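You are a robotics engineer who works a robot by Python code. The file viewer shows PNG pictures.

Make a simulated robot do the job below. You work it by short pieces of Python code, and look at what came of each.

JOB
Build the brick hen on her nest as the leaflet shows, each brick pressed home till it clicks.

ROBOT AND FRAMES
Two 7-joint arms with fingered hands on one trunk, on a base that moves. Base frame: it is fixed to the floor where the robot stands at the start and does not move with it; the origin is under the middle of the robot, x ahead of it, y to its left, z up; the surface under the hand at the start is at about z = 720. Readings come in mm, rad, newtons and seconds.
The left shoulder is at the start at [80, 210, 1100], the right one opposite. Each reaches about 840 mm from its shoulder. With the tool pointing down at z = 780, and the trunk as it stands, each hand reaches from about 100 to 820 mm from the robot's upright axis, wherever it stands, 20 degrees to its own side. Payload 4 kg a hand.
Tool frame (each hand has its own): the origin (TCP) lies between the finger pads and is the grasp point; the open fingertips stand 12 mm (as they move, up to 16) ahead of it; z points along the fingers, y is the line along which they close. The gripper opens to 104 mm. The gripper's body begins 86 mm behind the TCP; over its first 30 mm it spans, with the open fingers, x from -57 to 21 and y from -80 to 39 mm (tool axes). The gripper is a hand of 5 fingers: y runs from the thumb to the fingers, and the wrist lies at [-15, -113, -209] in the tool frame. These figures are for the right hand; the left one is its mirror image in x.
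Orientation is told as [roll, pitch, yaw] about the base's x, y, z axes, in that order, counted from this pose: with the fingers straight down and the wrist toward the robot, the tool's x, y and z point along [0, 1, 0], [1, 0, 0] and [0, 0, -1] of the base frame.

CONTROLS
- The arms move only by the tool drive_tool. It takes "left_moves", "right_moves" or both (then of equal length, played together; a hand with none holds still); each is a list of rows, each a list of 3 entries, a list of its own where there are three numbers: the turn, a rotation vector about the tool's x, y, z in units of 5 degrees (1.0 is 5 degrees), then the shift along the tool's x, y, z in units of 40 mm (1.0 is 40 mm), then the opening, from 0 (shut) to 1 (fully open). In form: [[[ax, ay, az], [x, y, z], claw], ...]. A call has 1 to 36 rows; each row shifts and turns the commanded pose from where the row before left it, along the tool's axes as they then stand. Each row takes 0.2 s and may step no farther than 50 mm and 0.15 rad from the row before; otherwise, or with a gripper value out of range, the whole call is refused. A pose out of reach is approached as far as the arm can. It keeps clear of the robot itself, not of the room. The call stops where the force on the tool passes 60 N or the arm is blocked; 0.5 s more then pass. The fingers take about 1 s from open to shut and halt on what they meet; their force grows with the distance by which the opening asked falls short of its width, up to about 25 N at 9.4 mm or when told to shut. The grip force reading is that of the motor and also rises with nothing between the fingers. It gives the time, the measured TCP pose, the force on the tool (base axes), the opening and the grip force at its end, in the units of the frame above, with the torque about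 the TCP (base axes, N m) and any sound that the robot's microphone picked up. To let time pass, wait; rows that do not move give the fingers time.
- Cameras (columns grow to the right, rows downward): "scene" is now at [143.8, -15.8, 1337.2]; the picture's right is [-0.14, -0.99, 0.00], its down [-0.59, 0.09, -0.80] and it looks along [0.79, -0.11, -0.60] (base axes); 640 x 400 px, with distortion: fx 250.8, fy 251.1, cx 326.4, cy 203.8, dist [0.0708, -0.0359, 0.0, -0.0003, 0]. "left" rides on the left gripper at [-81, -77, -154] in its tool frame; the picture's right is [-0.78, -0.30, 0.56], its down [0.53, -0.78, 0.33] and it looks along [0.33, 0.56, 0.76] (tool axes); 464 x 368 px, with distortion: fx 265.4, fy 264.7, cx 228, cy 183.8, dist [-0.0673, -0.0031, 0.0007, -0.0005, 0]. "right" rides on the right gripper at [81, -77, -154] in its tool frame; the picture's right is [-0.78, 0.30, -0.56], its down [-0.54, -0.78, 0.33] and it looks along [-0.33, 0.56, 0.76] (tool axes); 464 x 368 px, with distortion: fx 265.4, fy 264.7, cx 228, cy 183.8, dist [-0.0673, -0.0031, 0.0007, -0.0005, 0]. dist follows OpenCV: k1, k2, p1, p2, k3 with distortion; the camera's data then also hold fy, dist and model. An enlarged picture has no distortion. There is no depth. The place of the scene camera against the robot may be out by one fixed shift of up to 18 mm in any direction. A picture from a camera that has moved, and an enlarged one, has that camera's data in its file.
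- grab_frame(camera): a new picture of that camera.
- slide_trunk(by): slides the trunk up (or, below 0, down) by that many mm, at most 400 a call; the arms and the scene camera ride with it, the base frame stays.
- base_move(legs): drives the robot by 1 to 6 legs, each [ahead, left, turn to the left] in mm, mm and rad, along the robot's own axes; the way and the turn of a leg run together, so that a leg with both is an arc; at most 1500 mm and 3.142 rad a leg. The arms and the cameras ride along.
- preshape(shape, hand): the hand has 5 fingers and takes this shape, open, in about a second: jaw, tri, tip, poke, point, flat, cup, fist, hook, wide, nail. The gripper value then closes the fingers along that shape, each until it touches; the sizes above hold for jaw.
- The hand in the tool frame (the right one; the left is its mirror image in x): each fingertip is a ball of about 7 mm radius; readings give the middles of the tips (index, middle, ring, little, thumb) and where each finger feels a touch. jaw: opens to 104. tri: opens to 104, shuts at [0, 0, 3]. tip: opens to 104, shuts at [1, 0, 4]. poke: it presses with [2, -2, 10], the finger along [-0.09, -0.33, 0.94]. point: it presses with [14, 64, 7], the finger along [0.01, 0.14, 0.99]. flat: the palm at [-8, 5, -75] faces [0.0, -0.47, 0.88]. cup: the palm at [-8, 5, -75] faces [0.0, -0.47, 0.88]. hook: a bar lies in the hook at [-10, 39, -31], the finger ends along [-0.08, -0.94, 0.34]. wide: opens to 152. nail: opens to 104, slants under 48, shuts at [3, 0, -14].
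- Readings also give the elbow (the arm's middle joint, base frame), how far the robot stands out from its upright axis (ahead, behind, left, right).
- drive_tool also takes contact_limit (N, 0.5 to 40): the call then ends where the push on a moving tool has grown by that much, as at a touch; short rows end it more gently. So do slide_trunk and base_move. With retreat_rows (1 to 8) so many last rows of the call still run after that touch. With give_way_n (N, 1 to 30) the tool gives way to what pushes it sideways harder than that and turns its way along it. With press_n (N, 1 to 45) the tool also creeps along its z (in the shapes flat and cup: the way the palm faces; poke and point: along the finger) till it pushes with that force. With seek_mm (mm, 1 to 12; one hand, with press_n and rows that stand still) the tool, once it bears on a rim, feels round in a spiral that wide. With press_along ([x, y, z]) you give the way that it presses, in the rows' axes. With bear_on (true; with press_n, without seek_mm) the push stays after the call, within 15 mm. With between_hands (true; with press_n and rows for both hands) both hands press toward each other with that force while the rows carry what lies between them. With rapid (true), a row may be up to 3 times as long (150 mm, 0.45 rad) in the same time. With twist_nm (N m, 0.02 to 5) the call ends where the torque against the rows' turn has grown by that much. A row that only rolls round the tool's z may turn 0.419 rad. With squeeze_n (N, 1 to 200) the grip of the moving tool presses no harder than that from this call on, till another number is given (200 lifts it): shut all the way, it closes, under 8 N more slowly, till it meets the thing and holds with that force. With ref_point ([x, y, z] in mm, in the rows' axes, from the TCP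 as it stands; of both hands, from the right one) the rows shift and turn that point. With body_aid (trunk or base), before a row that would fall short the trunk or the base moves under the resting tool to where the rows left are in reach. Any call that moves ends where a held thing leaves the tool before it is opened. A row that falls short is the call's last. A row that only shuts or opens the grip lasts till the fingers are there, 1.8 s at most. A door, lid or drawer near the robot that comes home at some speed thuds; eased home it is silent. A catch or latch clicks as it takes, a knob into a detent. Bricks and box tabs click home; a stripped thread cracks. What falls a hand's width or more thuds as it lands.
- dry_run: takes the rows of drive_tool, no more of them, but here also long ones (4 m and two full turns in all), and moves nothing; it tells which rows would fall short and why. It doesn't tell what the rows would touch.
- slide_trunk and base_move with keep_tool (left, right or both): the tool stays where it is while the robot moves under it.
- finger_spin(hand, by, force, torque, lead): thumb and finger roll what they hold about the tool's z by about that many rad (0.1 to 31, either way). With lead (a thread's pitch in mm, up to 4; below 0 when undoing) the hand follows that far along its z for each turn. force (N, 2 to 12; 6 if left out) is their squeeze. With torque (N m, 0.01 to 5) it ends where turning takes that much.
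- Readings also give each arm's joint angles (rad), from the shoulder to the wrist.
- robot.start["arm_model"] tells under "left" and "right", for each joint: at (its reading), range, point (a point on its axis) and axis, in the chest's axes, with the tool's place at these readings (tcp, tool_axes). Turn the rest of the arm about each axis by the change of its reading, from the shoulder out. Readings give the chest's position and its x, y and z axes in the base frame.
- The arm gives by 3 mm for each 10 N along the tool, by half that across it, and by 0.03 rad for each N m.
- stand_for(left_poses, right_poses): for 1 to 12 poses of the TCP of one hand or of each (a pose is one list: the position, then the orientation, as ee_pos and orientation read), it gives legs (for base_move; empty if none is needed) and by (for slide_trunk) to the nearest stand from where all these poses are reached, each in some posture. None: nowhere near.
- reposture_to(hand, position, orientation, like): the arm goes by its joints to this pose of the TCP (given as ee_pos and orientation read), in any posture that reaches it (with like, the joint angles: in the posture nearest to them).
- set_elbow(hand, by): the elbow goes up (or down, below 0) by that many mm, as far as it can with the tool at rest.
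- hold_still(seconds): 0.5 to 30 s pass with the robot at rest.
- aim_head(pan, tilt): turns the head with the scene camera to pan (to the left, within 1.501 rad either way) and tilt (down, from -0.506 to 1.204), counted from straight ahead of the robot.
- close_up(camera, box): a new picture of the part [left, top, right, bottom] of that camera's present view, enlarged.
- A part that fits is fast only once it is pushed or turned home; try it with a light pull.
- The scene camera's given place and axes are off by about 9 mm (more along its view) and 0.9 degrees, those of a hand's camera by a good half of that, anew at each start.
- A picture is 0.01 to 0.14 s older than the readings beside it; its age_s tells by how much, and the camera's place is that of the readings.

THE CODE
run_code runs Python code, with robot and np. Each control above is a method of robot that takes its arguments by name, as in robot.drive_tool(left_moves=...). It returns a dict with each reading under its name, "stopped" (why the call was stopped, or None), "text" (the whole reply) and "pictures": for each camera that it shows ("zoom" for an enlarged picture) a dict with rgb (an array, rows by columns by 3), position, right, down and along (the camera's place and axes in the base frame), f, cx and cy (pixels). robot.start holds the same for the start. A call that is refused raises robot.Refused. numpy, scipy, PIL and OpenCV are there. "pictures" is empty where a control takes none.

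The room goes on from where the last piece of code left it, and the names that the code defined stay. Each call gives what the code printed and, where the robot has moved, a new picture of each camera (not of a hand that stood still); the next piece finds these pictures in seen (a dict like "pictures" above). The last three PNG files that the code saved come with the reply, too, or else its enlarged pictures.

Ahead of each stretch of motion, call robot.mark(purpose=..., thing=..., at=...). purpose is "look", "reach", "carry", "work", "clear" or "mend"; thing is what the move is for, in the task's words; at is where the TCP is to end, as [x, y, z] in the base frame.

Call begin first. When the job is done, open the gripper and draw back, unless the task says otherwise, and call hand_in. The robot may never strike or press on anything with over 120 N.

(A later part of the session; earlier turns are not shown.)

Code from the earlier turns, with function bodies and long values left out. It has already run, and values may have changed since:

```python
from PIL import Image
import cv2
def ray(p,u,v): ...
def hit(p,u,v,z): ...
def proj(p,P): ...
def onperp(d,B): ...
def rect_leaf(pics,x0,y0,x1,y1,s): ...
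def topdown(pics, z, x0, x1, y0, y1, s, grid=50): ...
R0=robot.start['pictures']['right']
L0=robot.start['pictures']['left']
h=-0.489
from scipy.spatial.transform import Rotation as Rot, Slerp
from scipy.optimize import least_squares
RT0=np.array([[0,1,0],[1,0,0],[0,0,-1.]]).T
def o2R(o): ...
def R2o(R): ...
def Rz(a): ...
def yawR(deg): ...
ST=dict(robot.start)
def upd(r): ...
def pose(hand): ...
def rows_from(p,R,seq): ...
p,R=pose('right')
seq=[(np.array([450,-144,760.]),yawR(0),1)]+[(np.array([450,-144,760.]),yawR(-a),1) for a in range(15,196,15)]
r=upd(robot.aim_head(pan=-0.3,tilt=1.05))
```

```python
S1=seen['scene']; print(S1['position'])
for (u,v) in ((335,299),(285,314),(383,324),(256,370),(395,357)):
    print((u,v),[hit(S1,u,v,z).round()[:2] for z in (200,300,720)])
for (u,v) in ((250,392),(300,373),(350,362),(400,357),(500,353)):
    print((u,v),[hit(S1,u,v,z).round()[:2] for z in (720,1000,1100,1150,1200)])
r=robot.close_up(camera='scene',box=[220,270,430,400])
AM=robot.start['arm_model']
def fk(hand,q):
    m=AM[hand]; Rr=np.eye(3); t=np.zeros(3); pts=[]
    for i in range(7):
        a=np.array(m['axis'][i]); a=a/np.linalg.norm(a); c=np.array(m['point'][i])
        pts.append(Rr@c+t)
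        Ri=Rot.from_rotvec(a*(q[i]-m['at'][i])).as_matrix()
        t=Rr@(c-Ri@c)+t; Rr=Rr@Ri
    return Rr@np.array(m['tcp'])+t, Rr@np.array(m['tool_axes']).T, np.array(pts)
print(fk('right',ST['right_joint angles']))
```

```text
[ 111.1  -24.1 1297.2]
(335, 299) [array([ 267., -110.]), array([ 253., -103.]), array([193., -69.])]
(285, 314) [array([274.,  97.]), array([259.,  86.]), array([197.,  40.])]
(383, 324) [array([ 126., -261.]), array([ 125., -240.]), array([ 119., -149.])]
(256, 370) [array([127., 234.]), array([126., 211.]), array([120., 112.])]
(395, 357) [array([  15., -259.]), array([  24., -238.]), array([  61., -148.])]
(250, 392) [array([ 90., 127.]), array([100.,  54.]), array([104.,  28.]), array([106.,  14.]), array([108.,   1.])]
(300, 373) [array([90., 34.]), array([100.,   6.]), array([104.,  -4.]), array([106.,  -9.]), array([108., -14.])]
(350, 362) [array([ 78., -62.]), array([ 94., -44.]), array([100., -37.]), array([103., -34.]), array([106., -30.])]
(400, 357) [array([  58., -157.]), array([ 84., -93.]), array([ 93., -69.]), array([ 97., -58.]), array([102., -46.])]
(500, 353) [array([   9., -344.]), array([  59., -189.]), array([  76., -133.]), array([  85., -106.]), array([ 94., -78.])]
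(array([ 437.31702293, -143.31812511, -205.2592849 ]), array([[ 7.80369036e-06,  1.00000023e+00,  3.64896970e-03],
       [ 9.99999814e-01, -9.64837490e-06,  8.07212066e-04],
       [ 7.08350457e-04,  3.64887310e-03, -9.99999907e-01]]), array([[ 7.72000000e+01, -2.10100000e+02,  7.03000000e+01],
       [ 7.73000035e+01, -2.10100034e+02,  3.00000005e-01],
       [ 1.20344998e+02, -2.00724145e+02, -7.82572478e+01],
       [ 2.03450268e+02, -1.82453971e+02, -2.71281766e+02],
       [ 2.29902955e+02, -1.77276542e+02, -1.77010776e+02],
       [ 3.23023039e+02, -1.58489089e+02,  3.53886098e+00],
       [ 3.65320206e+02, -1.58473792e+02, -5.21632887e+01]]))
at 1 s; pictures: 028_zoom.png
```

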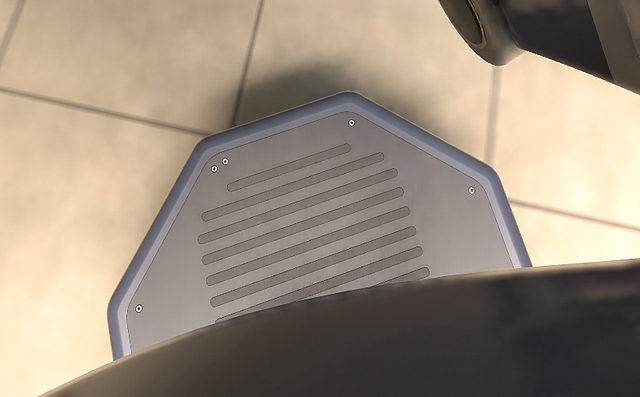

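```python
U=np.array([0.883,-0.469,0]);V=np.array([0.469,0.883,0])
def test(stand,hd,items):
    o=stand[0]*U+stand[1]*V; Rb=Rz(np.radians(hd))
    for name,P,psi,tilt in items:
        Pr=Rb.T@(np.array(P)-o); p,R=pose('right')
        a=psi-hd
        n=max(1,int(abs(a)/30)+1); Pm=Pr+[0,0,100]
        seq=[(p+(Pm-p)*(i/n),yawR(a*i/n)@Rot.from_euler('y',tilt*i/n,degrees=True).as_matrix(),1) for i in range(1,n+1)]
        seq.append((Pr,seq[-1][1],1))
        r=robot.dry_run(right_moves=rows_from(p,R,seq))
        print(name,Pr.round(),a,'|',r['text'].split('right fingertips')[0].replace('\n',' ')[:260])
items=[('pl0',[695,0,740],-28,0),('pl90',[695,0,740],62,0),('pl-90',[695,0,740],-118,0),('pl180',[695,0,810],152,0),('top',[690,-30,870],-28,0),
('w23far',[1035,-158,732],59,0),('blk',[1000,-305,732],84,0),('blk',[1000,-305,732],-96,0),('yC',[825,-635,732],-41,0),('w22',[765,-595,732],-10,0),('wsl',[985,-55,732],14,0),('w24',[885,-42,732],-38,0),('egg',[942,-293,732],-20,0)]
test((255,270),-5,items)
```

```text
pl0 [352. -88. 740.] -23 | every row is in reach 
pl90 [352. -88. 740.] 67 | every row is in reach 
pl-90 [352. -88. 740.] -113 | every row is in reach 
pl180 [352. -88. 810.] 157 | right hand would fall short: row 4, 5, 6, 7 (row 4: the arm would meet the robot's body; short by 3.0 mm and 0.087 rad; another posture of the arm reaches the last pose; with body_aid the robot looks for a place from which the rows are in reach) 
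top [ 350. -119.  870.] -23 | every row is in reach 
w23far [ 705. -216.  732.] 64 | right hand would fall short: row 4 (row 4: joint 4 at its end (1 is at the shoulder); short by 87.0 mm and 0.0 rad; the last pose is in reach with the trunk moved by -100.0 mm; with body_aid the robot looks for a place from which the rows are in reach) 
blk [ 683. -366.  732.] 89 | right hand would fall short: row 3, 4 (row 3: joint 4 at its end (1 is at the shoulder); short by 51.0 mm and 0.227 rad; no clear posture reaches the last pose from here; it does with the base 200.0 mm ahead and 0.0 to the left; with body_aid the robot looks f
blk [ 683. -366.  732.] -91 | right hand would fall short: row 5 (row 5: joint 4 at its end (1 is at the shoulder); short by 29.0 mm and 0.0 rad; the last pose is in reach with the trunk moved by -50.0 mm; with body_aid the robot looks for a place from which the rows are in reach) 
yC [ 537. -710.  732.] -36 | every row is in reach 
w22 [ 474. -675.  732.] -5 | every row is in reach 
wsl [ 646. -118.  732.] 19 | every row is in reach 
w24 [ 545. -114.  732.] -33 | every row is in reach 
egg [ 624. -359.  732.] -15 | every row is in reach
at 1 s; pictures: scene
```

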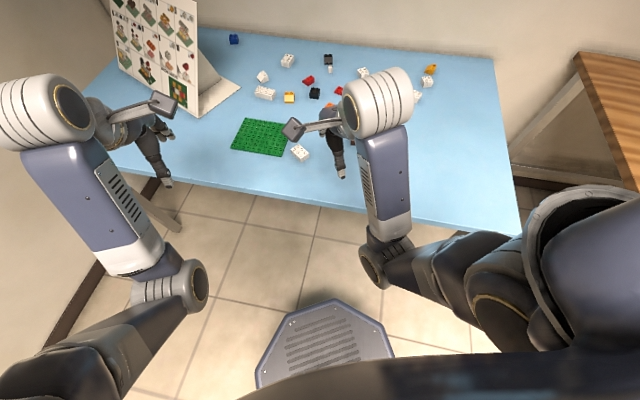

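```python
def smooth_seq(p0,R0_,g0,wps,step=42,rstep=0.13,minrows=2,ease=True):
    """wps: list of (p,R,g); a rounded, evenly timed path through them"""
    P=[np.array(p0,float)]+[np.array(w[0],float) for w in wps]; Rs=[R0_]+[w[1] for w in wps]; G=[g0]+[w[2] for w in wps]
    c=[0]
    for i in range(1,len(P)):
        c.append(c[-1]+max(np.linalg.norm(P[i]-P[i-1])/step,np.linalg.norm(Rot.from_matrix(Rs[i-1].T@Rs[i]).as_rotvec())/rstep,1e-3))
    c=np.array(c); n=max(minrows,int(np.ceil(c[-1]))+(2 if ease else 0))
    w=np.ones(n)
    if ease and n>=4: w[0]=0.5;w[-1]=0.35;w[-2]=0.75
    s=np.cumsum(w)/w.sum()*c[-1]; s[-1]=c[-1]
    sl=Slerp(c,Rot.from_matrix(np.array(Rs))); P=np.array(P)
    return [(np.array([np.interp(t,c,P[:,k]) for k in range(3)]),sl(min(t,c[-1])).as_matrix(),float(np.interp(t,c,G))) for t in s]
pl,Rl=pose('left');pr,Rr=pose('right')
sr=smooth_seq(pr,Rr,1,[([300,-378,870],yawR(67),0.6)])
sl_=smooth_seq(pl,Rl,1,[([330,290,880],yawR(-60),1)],minrows=len(sr))
print(len(sr),len(sl_))
r=robot.dry_run(left_moves=rows_from(pl,Rl,sl_),right_moves=rows_from(pr,Rr,sr)); print(r['text'])
o=255*U+270*V; print(o)
```

```text
11 11
right hand would fall short: row 6, 7 (row 6: the arm would meet the other arm; short by 26.0 mm and 0.105 rad; another posture of the arm reaches the last pose; with body_aid the robot looks for a place from which the rows are in reach)
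left fingertips at the last pose, as now bent (base frame): [[353.0, 237.0, 877.0], [369.0, 245.0, 876.0], [384.0, 252.0, 880.0], [395.0, 262.0, 899.0], [300.0, 342.0, 878.0]]
right fingertips at the last pose, as now bent (base frame): [[316.0, -322.0, 867.0], [332.0, -328.0, 867.0], [348.0, -334.0, 871.0], [361.0, -342.0, 890.0], [276.0, -432.0, 869.0]]
[351.795 118.815   0.   ]
at 1 s; pictures: scene
```

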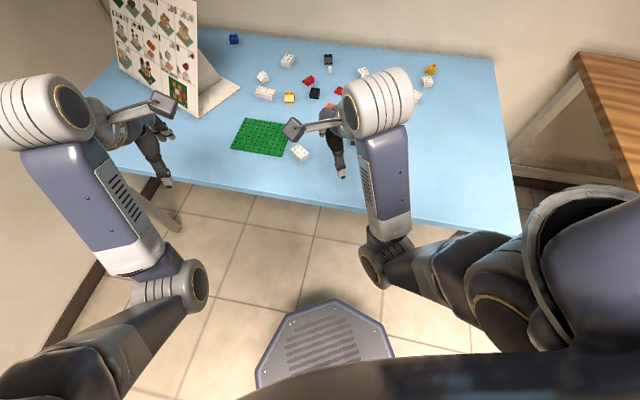

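```python
def ik(hand,p,R,q0,elbow=None,we=0.02,lim=True):
    lo,hi=np.array(AM[hand]['range']).T
    def f(q):
        t,Rq,pts=fk(hand,q)
        e=[(t-p),300*Rot.from_matrix(R.T@Rq).as_rotvec(),0.3*(q-q0)]
        if elbow is not None: e.append(we*(pts[3]-elbow))
        return np.concatenate(e)
    q0=np.clip(q0,lo+1e-3,hi-1e-3)
    s=least_squares(f,q0,bounds=(lo,hi)) if lim else least_squares(f,q0)
    t,Rq,pts=fk(hand,s.x)
    return s.x,np.linalg.norm(t-p),pts
def swivel(hand,p,R,ang):
    sg=-1 if hand=='right' else 1
    S=np.array([77.3,210*sg,0.]); Wp=p+R@np.array([15*sg,-114,-209.]); d=Wp-S; L=np.linalg.norm(d); d/=L
    dn=np.array([0,0,-1.])-d*(-d[2]); dn/=np.linalg.norm(dn); out=np.cross(d,dn)*sg
    return S+d*L/2+np.sqrt(max(300.5**2-L*L/4,0))*(np.cos(ang)*dn+np.sin(ang)*out)
C0=np.array([2,0,1100.])
for name,P,a in [('b2hi',[300,-378,870],67),('b2',[292,-378,732],67),('pl90',[352,-88,740],67),('pl0',[352,-88,760],-23),('top',[350,-119,870],-23),('pl-90',[352,-88,760],-113),('b1',[461,-466,732],-5)]:
    print(name)
    q=np.array(ST['right_joint angles'])
    for sw in (0,30,60,90):
        E=swivel('right',np.array(P)-C0,yawR(a),np.radians(sw))
        q,err,pts=ik('right',np.array(P)-C0,yawR(a),q,E,0.3,lim=False)
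        print('  ',sw,q.round(2),(pts[3]+C0).round(),round(err,1))
```

```text
b2hi
   0 [ 0.98  0.6  -0.01  1.82  1.06 -2.52 -1.28] [ 166. -337.  841.] 0.0
   30 [ 1.58  0.77 -0.81  1.82  1.5  -2.13 -1.12] [  64. -408.  875.] 0.0
   60 [ 1.83  1.12 -1.28  1.82  1.81 -1.72 -1.16] [  -8. -464.  965.] 0.0
   90 [ 1.88  1.53 -1.62  1.82  2.14 -1.34 -1.32] [ -31. -490. 1089.] 0.0
b2
   0 [ 1.    0.28 -0.01  1.69  0.69 -2.24 -1.8 ] [ 114. -264.  806.] 0.0
   30 [ 1.86  0.52 -1.16  1.69  1.17 -1.92 -1.53] [  23. -340.  835.] 0.0
   60 [ 1.97  0.9  -1.6   1.69  1.54 -1.54 -1.45] [ -30. -419.  913.] 0.0
   90 [ 1.89  1.28 -1.92  1.69  1.9  -1.16 -1.51] [ -28. -479. 1020.] 0.0
pl90
   0 [-0.15  0.    0.1   2.02  0.58 -1.68 -0.95] [  61. -211.  800.] 0.0
   30 [ 1.38  0.44 -1.71  2.02  0.85 -1.39 -0.62] [  86. -342.  830.] 0.0
   60 [ 1.22  0.87 -1.87  2.02  1.03 -1.03 -0.35] [ 141. -436.  912.] 0.0
   90 [ 1.03  1.28 -2.06  2.02  1.13 -0.64 -0.07] [ 213. -469. 1024.] 0.0
pl0
   0 [-0.67 -0.02 -0.08  2.12 -0.6  -1.76  0.94] [  60. -228.  801.] 0.0
   30 [-2.41 -0.45  1.39  2.12 -0.21 -1.95  1.37] [ 167. -314.  832.] 0.0
   60 [-2.58 -0.89  1.27  2.12  0.23 -1.94  1.86] [ 271. -352.  918.] 0.0
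   90 [-2.78 -1.32  1.1   2.12  0.61 -1.75  2.29] [ 347. -331. 1035.] 0.0
top
   0 [-0.66  0.3   0.01  2.32 -0.68 -2.15  0.53] [ 136. -167.  808.] 0.0
   30 [ 0.32  0.59 -1.11  2.32 -0.1  -2.34  1.1 ] [ 225. -277.  846.] 0.0
   60 [ 0.51  1.05 -1.45  2.32  0.53 -2.23  1.73] [ 296. -353.  949.] 0.0
   90 [ 0.51  1.53 -1.67  2.32  0.94 -1.91  2.13] [ 331. -375. 1090.] 0.1
pl-90
   0 [-0.66  0.47  0.    1.54 -0.53 -2.52  2.27] [ 174. -138.  824.] 0.0
   30 [-0.03  0.64 -0.91  1.54  0.38 -2.55  2.91] [ 249. -220.  852.] 0.0
   60 [ 0.16  0.97 -1.43  1.54  1.07 -2.31  3.32] [ 320. -269.  929.] 0.0
   90 [ 0.14  1.33 -1.8   1.54  1.52 -1.96  3.44] [ 366. -271. 1035.] 0.0
b1
   0 [ 0.78  0.4  -0.01  1.53  0.4  -1.42 -0.64] [ 151. -280.  817.] 0.0
   30 [ 1.45  0.58 -0.99  1.53  0.7  -1.23 -0.33] [  82. -367.  844.] 0.0
   60 [ 1.62  0.93 -1.5   1.53  0.95 -0.96 -0.05] [  48. -447.  918.] 0.0
   90 [ 1.58  1.28 -1.86  1.53  1.17 -0.65  0.19] [  58. -499. 1020.] 0.0
at 1 s; pictures: none, as the robot has not moved
```

```python
def dry(**k):
    r=robot.dry_run(**k); t=r['text']; 
    return '\n'.join(l for l in t.split('\n') if 'fingertips' not in l)
sr=smooth_seq(pr,Rr,1,[([305,-345,860-90],yawR(67),0.6)])
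sl_=smooth_seq(pl,Rl,1,[([330,290,880-90],yawR(-45),1)],minrows=len(sr))
print(dry(left_moves=rows_from(pl,Rl,sl_),right_moves=rows_from(pr,Rr,sr)))
print(dry(left_moves=rows_from(pl,Rl,sl_)))
print(dry(right_moves=rows_from(pr,Rr,sr)))
```

```text
every row is in reach
every row is in reach
every row is in reach
at 1 s; pictures: scene
```

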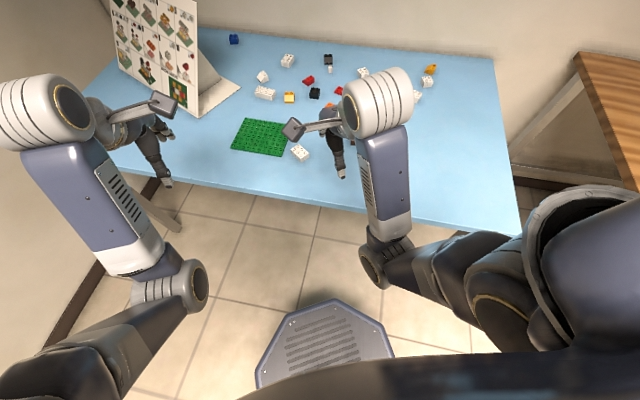

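```python
def brief(r,hand='right'):
    ks=['t',hand+'_ee_pos',hand+'_orientation',hand+'_ft_force',hand+'_moment',hand+'_width',hand+'_gripper_force',hand+'_elbow']
    known=set(robot.start.keys())
    print('stopped:',r.get('stopped'),'|',' '.join(f"{k.replace(hand+'_','')}={r.get(k)}" for k in ks),'chest',r.get('chest position'))
    ex_={k:v for k,v in r.items() if k not in known}
    if ex_: print('   extra:',ex_)
robot.mark(purpose='reach',thing='first brown 2x6 brick',at=[620,-285,860])
r=upd(robot.slide_trunk(by=90)); brief(r)
pl,Rl=pose('left');pr,Rr=pose('right')
sr=smooth_seq(pr,Rr,1,[([305,-345,860],yawR(67),0.6)])
sl_=smooth_seq(pl,Rl,1,[([330,290,880],yawR(-45),1)],minrows=len(sr))
print(len(sr),len(sl_))
r=upd(robot.drive_tool(left_moves=rows_from(pl,Rl,sl_),right_moves=rows_from(pr,Rr,sr))); print(r['text'])
```

```text
stopped: None | t=2.9 ee_pos=[440.7, -143.7, 978.8] orientation=[0.001, 0.004, 0.001] ft_force=[-0.3, 0.0, 0.0] moment=[0.0, 0.0, 0.02] width=103.6 gripper_force=0.0 elbow=[204.7, -181.0, 920.1] chest [3.2, 0.4, 1190.7]
11 11
t: 6.6
left_ee_pos: [330.2, 290.3, 881.9]
left_orientation: [0.006, -0.005, -0.788]
left_ft_force: [0.3, 0.3, 0.0]
left_moment: [-0.03, -0.01, 0.0]
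left_width: 103.6
left_gripper_force: 0.0
left_shape: jaw
left_fingertips: [[-6.3, 57.8, 3.4], [10.5, 59.9, 4.2], [28.4, 60.5, -0.1], [43.1, 57.1, -18.0], [-0.1, -59.6, 2.3]]
left_joint angles: [1.272, 0.161, -0.55, 2.094, 0.831, -2.011, -1.059]
left_elbow: [79.7, 242.6, 893.1]
right_ee_pos: [304.9, -344.3, 864.4]
right_orientation: [0.002, -0.004, 1.164]
right_ft_force: [-1.0, 0.4, -0.2]
right_moment: [-0.02, -0.02, -0.01]
right_width: 63.7
right_gripper_force: 0.1
right_shape: jaw
right_fingertips: [[6.1, 37.4, 3.9], [-11.9, 38.7, 3.9], [-26.5, 38.9, -0.1], [-42.9, 41.5, -11.3], [-0.5, -39.7, 3.1]]
right_joint angles: [1.712, 0.478, -1.019, 1.834, 1.187, -2.016, -1.347]
right_elbow: [48.8, -335.8, 917.0]
left joints allow a turn about the tool's z of: [3.142, -2.443]
right joints allow a turn about the tool's z of: [2.793, -2.618]
trunk travel left (down, up): [-565.0, 275.0]
robot x, y, heading: [-4.3, -0.3, -0.003]
stands out: [411.0, 270.0, 436.0, 511.0]
chest position: [1.0, -0.2, 1189.3]
chest axes: [[1.0, 0.0, -0.0012], [0.0, 1.0, 0.0003], [0.0012, -0.0003, 1.0]]
head pan, tilt: [-0.3, 1.051]
at 7 s; pictures: scene, right, left
```

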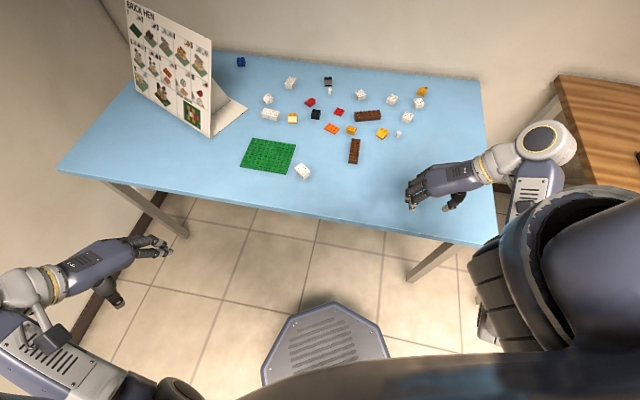

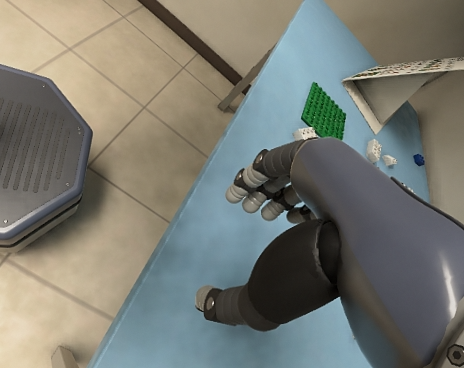

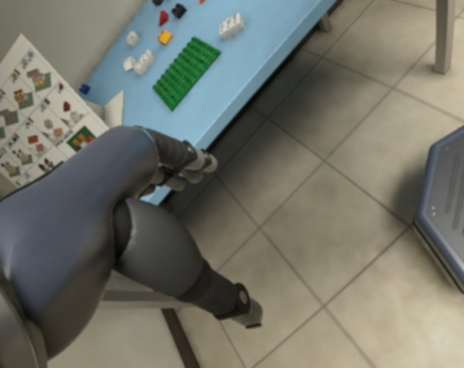

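```python
S2=seen['scene'];R2=seen['right'];L2=seen['left']
print('legs',hit(S2,408,282,0).round(),hit(S2,187,236,0).round(),hit(L2,441,72,0).round())
print('edge',hit(S2,58,168,720).round(),hit(S2,300,213,720).round(),hit(S2,480,245,720).round())
print('deck',hit(R2,0,68,200).round(),hit(R2,0,228,200).round(),hit(R2,0,150,200).round())
CAL=[]
def zoom_at(cam,P,half,pic=None,keep=None):
    pic=pic or robot.grab_frame(camera=cam)['pictures'][cam]
    c=proj(pic,P)[0]; h_,w_=pic['rgb'].shape[:2]; hw=half; hh=half*h_/w_
    x0=min(max(c[0]-hw,0),w_-2*hw); y0=min(max(c[1]-hh,0),h_-2*hh)
    z=robot.close_up(camera=cam,box=[float(x0),float(y0),float(x0+2*hw),float(y0+2*hh)])['pictures']['zoom']
    z=dict(z); z['cam']=cam
    z['st']={k:ST[k] for k in ST if k not in('text','arm_model')}
    return z
za=zoom_at('scene',[705,-5,726],55,S2); zb=zoom_at('right',[695,0,726],50,R2); zc=zoom_at('scene',[720,-400,726],60,S2)
CAL+= [za,zb]
```

```text
legs [ 276. -533.    0.] [899. 581.   0.] [ 273. -536.    0.]
edge [854. 646. 720.] [466. -52. 720.] [ 224. -502.  720.]
deck [-43. 241. 200.] [  78. -229.  200.] [ 29. -22. 200.]
at 7 s; pictures: 052_zoom.png, 053_zoom.png, 054_zoom.png
```

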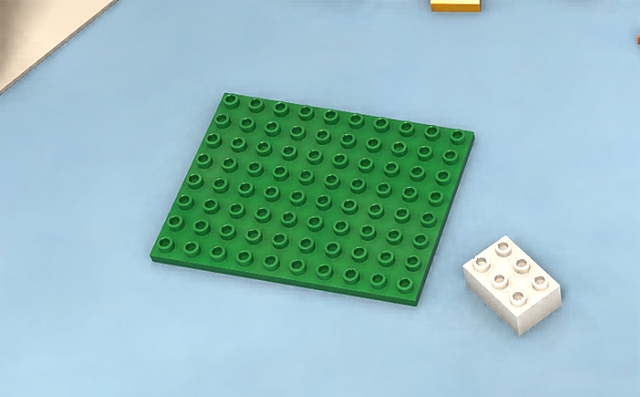

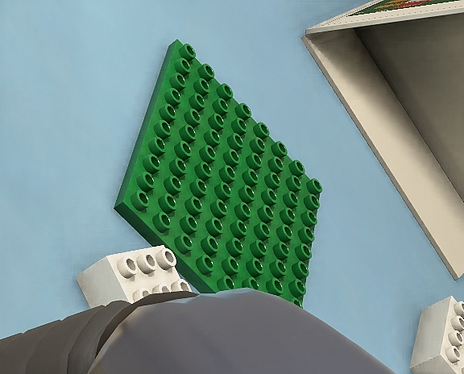

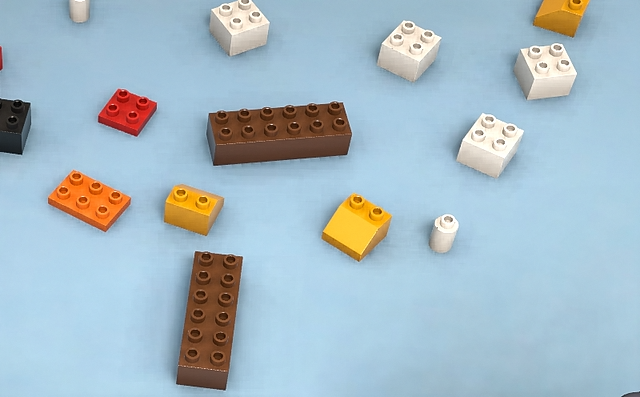

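```python
robot.mark(purpose='reach',thing='first brown 2x6 brick',at=[625,-285,864])
r=upd(robot.base_move(legs=[[351,100,-0.084]])); print(r['text'])
```

```text
t: 9.1
left_ee_pos: [705.0, 342.9, 882.0]
left_orientation: [0.006, -0.005, -0.879]
left_ft_force: [0.5, -0.3, 0.0]
left_moment: [0.02, 0.03, 0.01]
left_width: 103.6
left_gripper_force: 0.1
left_shape: jaw
left_fingertips: [[-6.3, 57.8, 3.4], [10.5, 59.9, 4.2], [28.4, 60.5, -0.1], [43.1, 57.1, -18.0], [-0.1, -59.6, 2.3]]
left_joint angles: [1.274, 0.159, -0.546, 2.096, 0.833, -2.012, -1.063]
left_elbow: [451.6, 319.4, 890.2]
right_ee_pos: [621.2, -286.7, 866.3]
right_orientation: [-0.007, -0.003, 1.069]
right_ft_force: [0.8, 0.3, 0.2]
right_moment: [0.03, 0.0, 0.01]
right_width: 63.7
right_gripper_force: 0.2
right_shape: jaw
right_fingertips: [[6.1, 37.4, 3.9], [-11.9, 38.7, 3.9], [-26.5, 38.9, -0.1], [-42.9, 41.5, -11.3], [-0.5, -39.7, 3.1]]
right_joint angles: [1.716, 0.475, -1.019, 1.843, 1.185, -2.016, -1.351]
right_elbow: [364.2, -250.3, 917.7]
trunk travel left (down, up): [-565.0, 275.0]
robot x, y, heading: [349.8, 87.9, -0.091]
stands out: [409.0, 270.0, 436.0, 511.0]
chest position: [351.4, 85.4, 1190.0]
chest axes: [[0.9955, -0.0947, 0.0005], [0.0947, 0.9955, 0.0007], [-0.0006, -0.0007, 1.0]]
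head pan, tilt: [-0.3, 1.051]
at 9 s; pictures: scene, right, left
```

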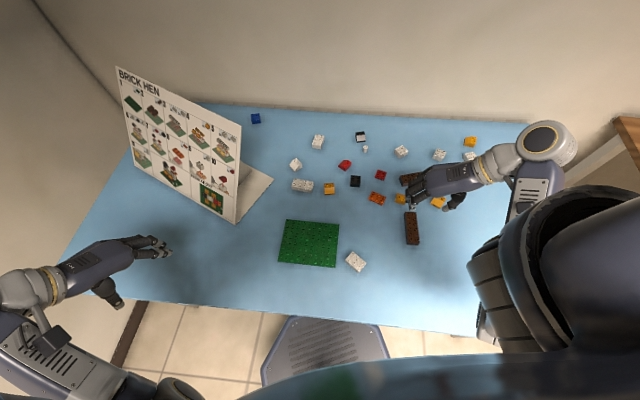

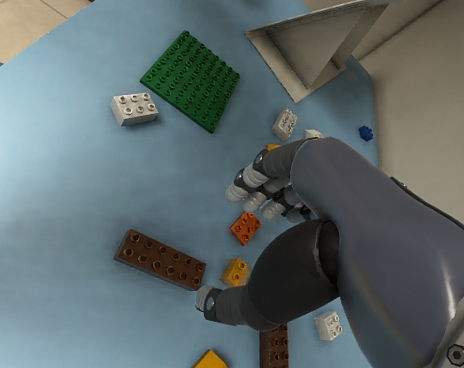

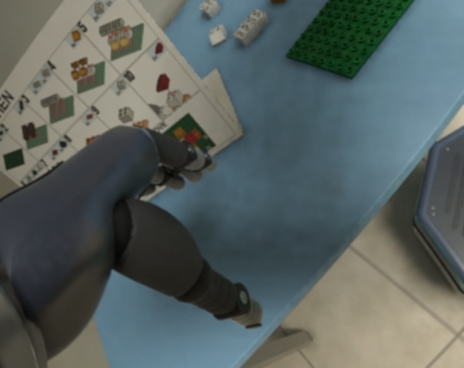

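```python
S3=seen['scene'];R3=seen['right'];L3=seen['left']
z1=zoom_at('scene',hit(S3,309,243,726),53,S3); z2=zoom_at('right',hit(R3,190,81,726),68,R3); z3=zoom_at('right',hit(R3,162,260,735),60,R3)
z4=zoom_at('scene',hit(S3,411,228,735),53,S3)
print(hit(S3,309,243,726),hit(R3,190,81,726),hit(R3,162,258,740),hit(S3,411,228,740))
def up(p,k=2): return cv2.resize(p['rgb'],None,fx=k,fy=k,interpolation=cv2.INTER_CUBIC)
Image.fromarray(up(z1)).save('a.png');Image.fromarray(up(z2)).save('b.png');Image.fromarray(up(z3)).save('c.png')
```

```text
[708.5504955  -1.7148201 726.       ] [681.3304814  -20.46180686 726.        ] [ 621.8380456  -290.03497786  740.        ] [ 635.28620654 -280.04091045  740.        ]
at 9 s; pictures: a.png, b.png, c.png
```

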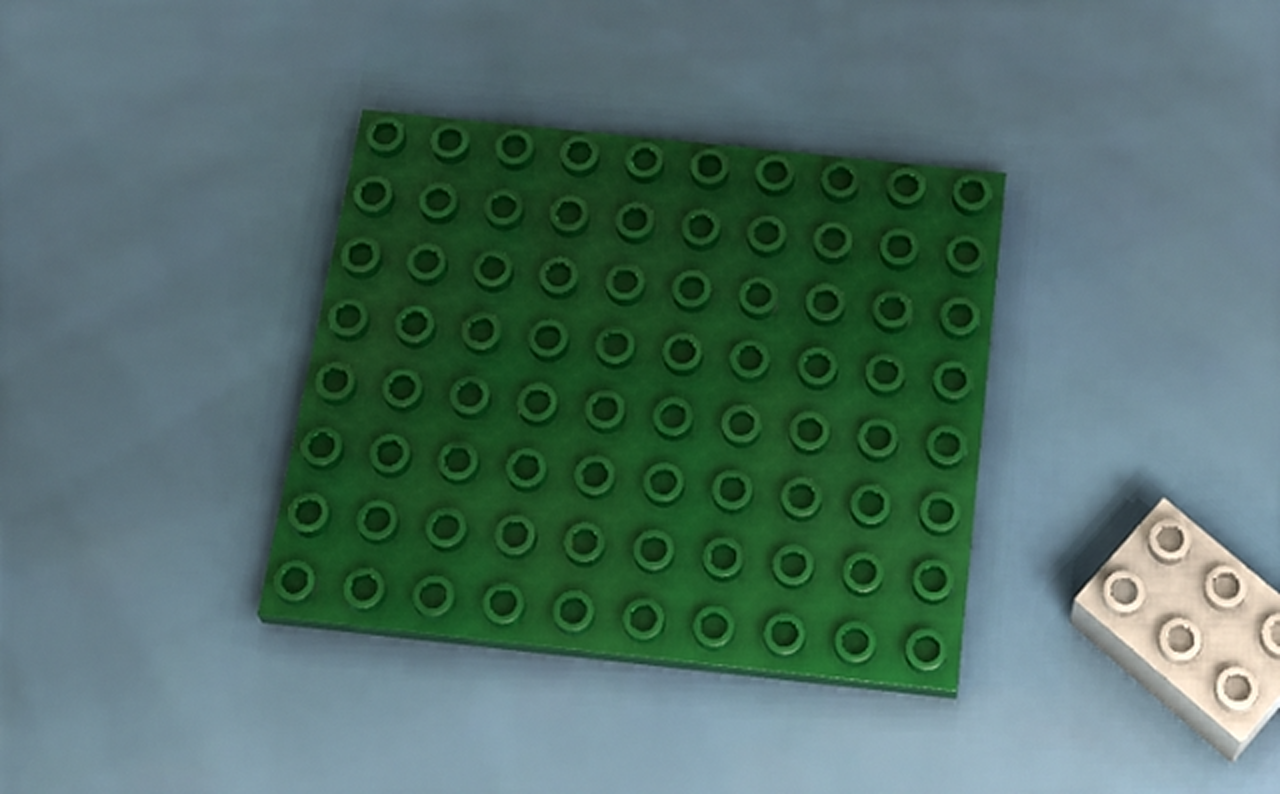

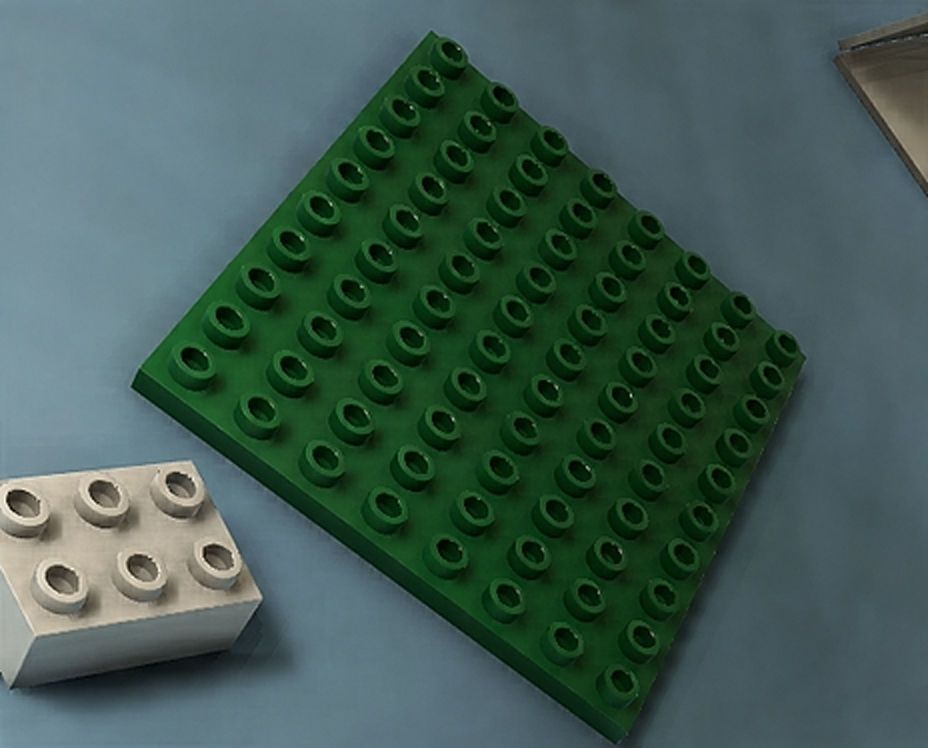

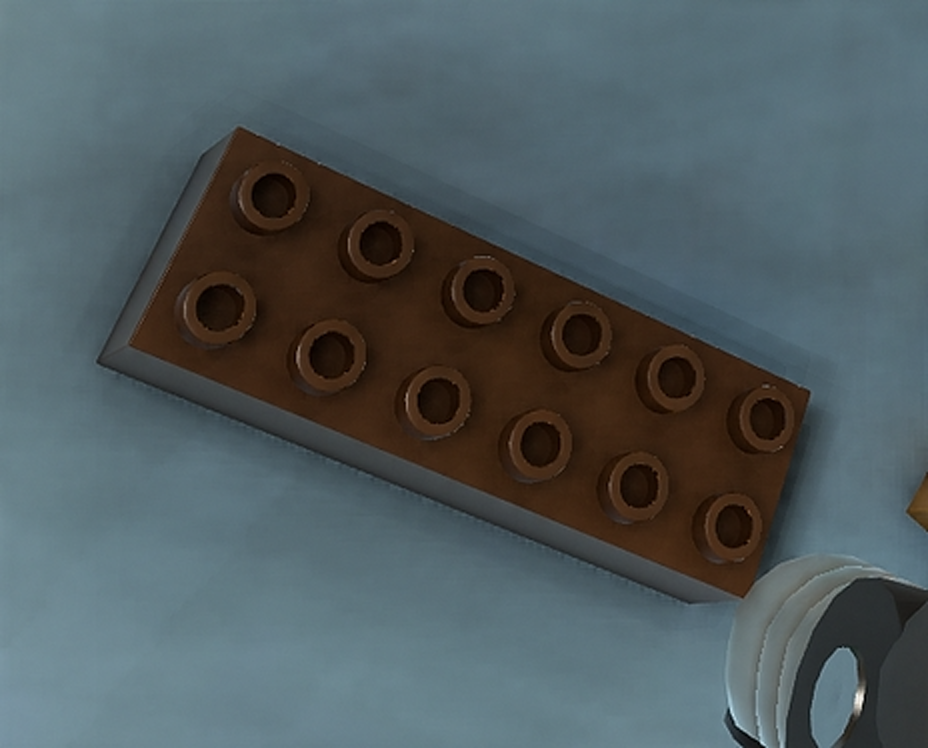

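```python
from scipy import ndimage as ndi
D=dict(p=16.0,h=19.2,hp=6.4,sh=4.5,ro=4.7,ri=3.0,gap=0.1,lip=4.0,hb=6.4)
KINDS={'plate':(10,8,'hb','box'),'2x6':(6,2,'h','box'),'2x4':(4,2,'h','box'),'2x3':(3,2,'h','box'),'2x2':(2,2,'h','box'),'p2x2':(2,2,'hp','box'),'p2x3':(3,2,'hp','box'),'slope':(2,2,'h','slope'),'egg':(1,1,'h','cyl')}
def studs(kind,d=None):
    d=d or D; nx,ny,hk,sh=KINDS[kind]
    S=[[(i-(nx-1)/2)*d['p'],(j-(ny-1)/2)*d['p'],d[hk]] for i in range(nx) for j in range(ny) if not(sh=='slope' and i==1)]
    return np.array(S)
def model(kind,d=None):
    d=d or D; nx,ny,hk,sh=KINDS[kind]; h=d[hk]; a=nx*d['p']/2-d['gap']; b=ny*d['p']/2-d['gap']
    P=[];T=[];N1=[];N2=[];G=[]
    def line(A,B,n1,n2,g,n=None):
        A=np.array(A,float);B=np.array(B,float)
        for t in (np.arange(n)+0.5)/n*0.94+0.03:
            P.append(A+t*(B-A));T.append((B-A)/np.linalg.norm(B-A));N1.append(n1);N2.append(n2);G.append(g)
    def circ(c,r,g,n,side=False):
        for t in np.arange(n)*2*np.pi/n:
            e=np.array([np.cos(t),np.sin(t),0]);P.append(c+r*e);T.append([-e[1],e[0],0]);N1.append(e if side else [0,0,1]);N2.append(e if side else [0,0,1]);G.append(g)
    X=np.array([1,0,0.]);Y=np.array([0,1,0.]);Zz=np.array([0,0,1.]); mx=min(nx*8,40);my=min(ny*8,40); mv=6 if hk=='h' else 2
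    if sh=='box':
        for s in(-1,1):
            line([-a,s*b,h],[a,s*b,h],Zz,s*Y,0,mx);line([s*a,-b,h],[s*a,b,h],Zz,s*X,0,my)
            line([-a,s*b,0],[a,s*b,0],s*Y,s*Y,1,mx);line([s*a,-b,0],[s*a,b,0],s*X,s*X,1,my)
            for s2 in(-1,1): line([s*a,s2*b,0],[s*a,s2*b,h],s*X,s2*Y,2,mv)
    elif sh=='slope':
        l=d['lip']; ns=np.array([h-l,0,a]);ns=ns/np.linalg.norm(ns)
        line([-a,-b,h],[-a,b,h],Zz,-X,0,16);line([0,-b,h],[0,b,h],Zz,ns,0,16);line([a,-b,l],[a,b,l],ns,X,0,16)
        for s in(-1,1):
            line([-a,s*b,h],[0,s*b,h],Zz,s*Y,0,8);line([0,s*b,h],[a,s*b,l],ns,s*Y,0,12)
            line([-a,s*b,0],[a,s*b,0],s*Y,s*Y,1,16);line([s*a,-b,0],[s*a,b,0],s*X,s*X,1,16)
            line([-a,s*b,0],[-a,s*b,h],-X,s*Y,2,6);line([a,s*b,0],[a,s*b,l],X,s*Y,2,2)
    else:
        circ(np.array([0,0,h]),a,0,32);circ(np.array([0,0,0.]),a,1,32,True)
    for s in studs(kind,d):
        c=s+[0,0,d['sh']]; n=12 if kind=='plate' else 20
        circ(c,d['ri'],3,n);circ(c,d['ro'],4,n)
    return dict(P=np.array(P,float),T=np.array(T,float),N1=np.array(N1,float),N2=np.array(N2,float),G=np.array(G))
def halfspaces(kind):
    nx,ny,hk,sh=KINDS[kind]; h=D[hk]; a=nx*D['p']/2-D['gap']; b=ny*D['p']/2-D['gap']
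    def prism(c,r,z0,z1):
        t=np.arange(8)*np.pi/4; n=np.stack([np.cos(t),np.sin(t),0*t],1)
        return np.vstack([n,[[0,0,1],[0,0,-1]]]),np.r_[n@c+r,z1,-z0]
    if sh=='cyl': out=[prism(np.zeros(3),a*0.95,0,h)]
    else:
        n=[[1,0,0],[-1,0,0],[0,1,0],[0,-1,0],[0,0,1],[0,0,-1]];dd=[a,a,b,b,h,0]
        if sh=='slope':
            ns=np.array([h-D['lip'],0,a]);ns/=np.linalg.norm(ns);n.append(ns);dd.append(ns[2]*h)
        out=[(np.array(n,float),np.array(dd,float))]
    return out+[prism(s*[1,1,0],D['ro']+0.4,h-1,h+D['sh']) for s in studs(kind)]
def occluded(Pw,C,solids):
    occ=np.zeros(len(Pw),bool)
    for kind,R,t in solids:
        Pl=(Pw-t)@R; Cl=(C-t)@R; dv=Cl-Pl
        for n,dd in halfspaces(kind):
            num=(dd-0.25)-Pl@n.T; den=dv@n.T
            with np.errstate(divide='ignore',invalid='ignore'): tt=num/den
            t0=np.where(den<0,tt,0).max(1); t1=np.where(den>0,tt,1).min(1)
            occ|=(t1>np.maximum(t0,0)+1e-4)
    return occ
def camRt(p):
    M=np.array([p['right'],p['down'],p['along']],float).T; u,_,vt=np.linalg.svd(M); return u@vt,np.array(p['position'],float)
def pj(p,Rc,C,Pw):
    Q=(Pw-C)@Rc; return np.stack([p['cx']+p['f']*Q[:,0]/Q[:,2],p['cy']+p['f']*Q[:,1]/Q[:,2]],1)
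def prep(p):
    if 'sm' not in p:
        im=np.sqrt(p['rgb'].astype(np.float32)+8)*10
        p['sm']=cv2.GaussianBlur(im,(0,0),0.8)
    return p['sm']
def visible(p,cam,kind,R,t,others=(),groups=None):
    m=model(kind); Rc,C=cam; Pw=m['P']@R.T+t; v=C-Pw; v/=np.linalg.norm(v,axis=1)[:,None]
    ok=(((m['N1']@R.T)*v).sum(1)>0.06)|(((m['N2']@R.T)*v).sum(1)>0.06)
    uv=pj(p,Rc,C,Pw); h,w=p['rgb'].shape[:2]
    ok&=(uv[:,0]>4)&(uv[:,0]<w-5)&(uv[:,1]>4)&(uv[:,1]<h-5)
    if groups is not None: ok&=np.isin(m['G'],groups)
    idx=np.where(ok)[0]
    idx=idx[~occluded(Pw[idx],C,[(kind,R,t)]+list(others))]
    if p.get('mask') is not None:
        q=uv[idx].round().astype(int); idx=idx[~p['mask'][q[:,1],q[:,0]]]
    return m,idx
def search(p,cam,m,idx,R,t,wmm):
    Rc,C=cam; Pw=m['P'][idx]@R.T+t; uv=pj(p,Rc,C,Pw); tv=pj(p,Rc,C,Pw+0.1*m['T'][idx]@R.T)-uv
    tv/=np.linalg.norm(tv,axis=1)[:,None]+1e-9; n=np.stack([-tv[:,1],tv[:,0]],1)
    sc=p['f']/np.linalg.norm(t-C); w=max(wmm*sc,1.5); s=np.arange(-np.ceil(w)-1,np.ceil(w)+1.01,0.5)
    im=prep(p); prof=0
    for k in(-1,0,1):
        q=(uv[:,None]+s[None,:,None]*n[:,None]+k*tv[:,None]).astype(np.float32)
        prof=prof+cv2.remap(im,q[...,0],q[...,1],cv2.INTER_LINEAR,borderMode=cv2.BORDER_REPLICATE)/3
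    g=np.linalg.norm(prof[:,2:]-prof[:,:-2],axis=2); s=s[1:-1]
    pk=(g[:,1:-1]>=g[:,:-2])&(g[:,1:-1]>=g[:,2:]); sc_=np.minimum(g[:,1:-1],14)*pk*np.exp(-0.5*(s[1:-1]/(0.8*w))**2)
    j=sc_.argmax(1)+1; i=np.arange(len(j)); a,b,c=g[i,j-1],g[i,j],g[i,j+1]
    off=s[j]+0.5*np.clip(0.5*(a-c)/np.minimum(a-2*b+c,-1e-6),-0.5,0.5)
    wt=np.clip((b-1.5)/6,0,1)*(sc_.max(1)>0)
    return dict(idx=idx,q=uv+off[:,None]*n,n=n,w=wt,sc=sc,P=m['P'][idx],G=m['G'][idx])
def resid(p,cam,ms,R,t,P=None):
    return ((pj(p,cam[0],cam[1],(ms['P'] if P is None else P)@R.T+t)-ms['q'])*ms['n']).sum(1)
def fit(views,kind,R,t,dof='6',ws=(2,1.2,0.8,0.5,0.5),others=(),groups=None,prior=None):
    """views: list of (pic,cam). dof: '6','xyzyaw','xyyaw','xyz'"""
    R=R.copy();t=np.array(t,float); sel={'6':[0,1,2,3,4,5],'xyzyaw':[0,1,2,5],'xyyaw':[0,1,5],'xyz':[0,1,2],'xy':[0,1]}[dof]
    for wmm in ws:
        MS=[search(p,cam,*visible(p,cam,kind,R,t,others,groups),R,t,wmm) for p,cam in views]
        def ap(x):
            y=np.zeros(6);y[sel]=x; return Rot.from_rotvec(y[3:]/30).as_matrix()@R,t+y[:3]
        def f(x):
            R2,t2=ap(x); return np.concatenate([resid(p,cam,ms,R2,t2)/ms['sc']*np.sqrt(ms['w']) for (p,cam),ms in zip(views,MS)]+[x*0.02])
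        s=least_squares(f,np.zeros(len(sel)),loss='cauchy',f_scale=max(0.25*wmm,0.12)); R,t=ap(s.x)
    e=np.concatenate([resid(p,cam,ms,R,t)/ms['sc'] for (p,cam),ms in zip(views,MS)]); w=np.concatenate([ms['w'] for ms in MS])
    return dict(R=R,t=t,MS=MS,kind=kind,inl=float(((np.abs(e)<0.25)&(w>0.2)).mean()),med=float(np.median(np.abs(e[w>0.2]))),n=len(e),yaw=float(np.degrees(np.arctan2(R[1,0],R[0,0]))),tilt=np.degrees(R[:2,2]).round(2))
def overlay(p,cam,objs,k=2,others=(),col=(255,0,255)):
    im=up(p,k)
    for kind,R,t in objs:
        m,idx=visible(p,cam,kind,R,t,[o for o in list(objs)+list(others) if o[2] is not t])
        for u,v in pj(p,cam[0],cam[1],m['P'][idx]@R.T+t): cv2.circle(im,(int(round(((u+0.5)*k-0.5)*8)),int(round(((v+0.5)*k-0.5)*8))),9,col,-1,cv2.LINE_AA,3)
    return im
def pnp(p,cam,Pm,uv):
    K=np.array([[p['f'],0,p['cx']],[0,p['f'],p['cy']],[0,0,1]])
    ok,rv,tv=cv2.solvePnP(np.array(Pm,float),np.array(uv,float),K,None,flags=cv2.SOLVEPNP_SQPNP)
    return cam[0]@cv2.Rodrigues(rv)[0],cam[0]@tv.ravel()+cam[1]
def show(f,n=''): print(n,f['kind'],f['t'].round(2),'yaw',round(f['yaw'],2),'tilt',f['tilt'],'inl',round(f['inl'],2),'med',round(f['med'],3),f['n'])
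# plate frame: x along columns (to the right), y away from the robot
zt=D['hb']+D['sh']; PC=[[-72,56,zt],[72,56,zt],[72,-56,zt],[-72,-56,zt]]
F={}
for nm,p,uv in (('z1',z1,np.array([[385,133],[971,193],[925,650],[294,579]])/2),('z2',z2,np.array([[784,345],[620,684],[192,361],[450,53]])/2),
                ('za',za,[[230,99],[457,135],[405,283],[165,243]])):
    R_,t_=pnp(p,camRt(p),PC,uv); F[nm]=fit([(p,camRt(p))],'plate',R_,t_,ws=(1,0.7,0.5,0.5)); show(F[nm],nm)
zt=D['h']+D['sh']
R_,t_=pnp(z3,camRt(z3),[[-40,8,zt],[40,8,zt],[40,-8,zt],[-40,-8,zt],[-48,-16,0]],np.array([[274,194],[767,417],[734,526],[220,305],[97,361]])/2)
F['z3']=fit([(z3,camRt(z3))],'2x6',R_,t_,ws=(1,0.7,0.5,0.5)); show(F['z3'])
Image.fromarray(overlay(z2,camRt(z2),[('plate',F['z2']['R'],F['z2']['t'])],3)).save('a.png')
Image.fromarray(overlay(z3,camRt(z3),[('2x6',F['z3']['R'],F['z3']['t'])],3)).save('b.png')
```

```text
z1 plate [715.68  -5.27 707.39] yaw -119.02 tilt [-1.01  0.76] inl 0.88 med 0.1 2124
z2 plate [696.74  -6.64 719.32] yaw -118.32 tilt [-0.47  0.53] inl 0.74 med 0.138 2098
za plate [717.3   -4.29 711.38] yaw -119.03 tilt [-0.99  0.64] inl 0.7 med 0.178 2154
 2x6 [ 625.54 -293.32  721.36] yaw -25.61 tilt [-0.89  0.46] inl 0.95 med 0.089 666
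at 9 s; pictures: a.png, b.png
```

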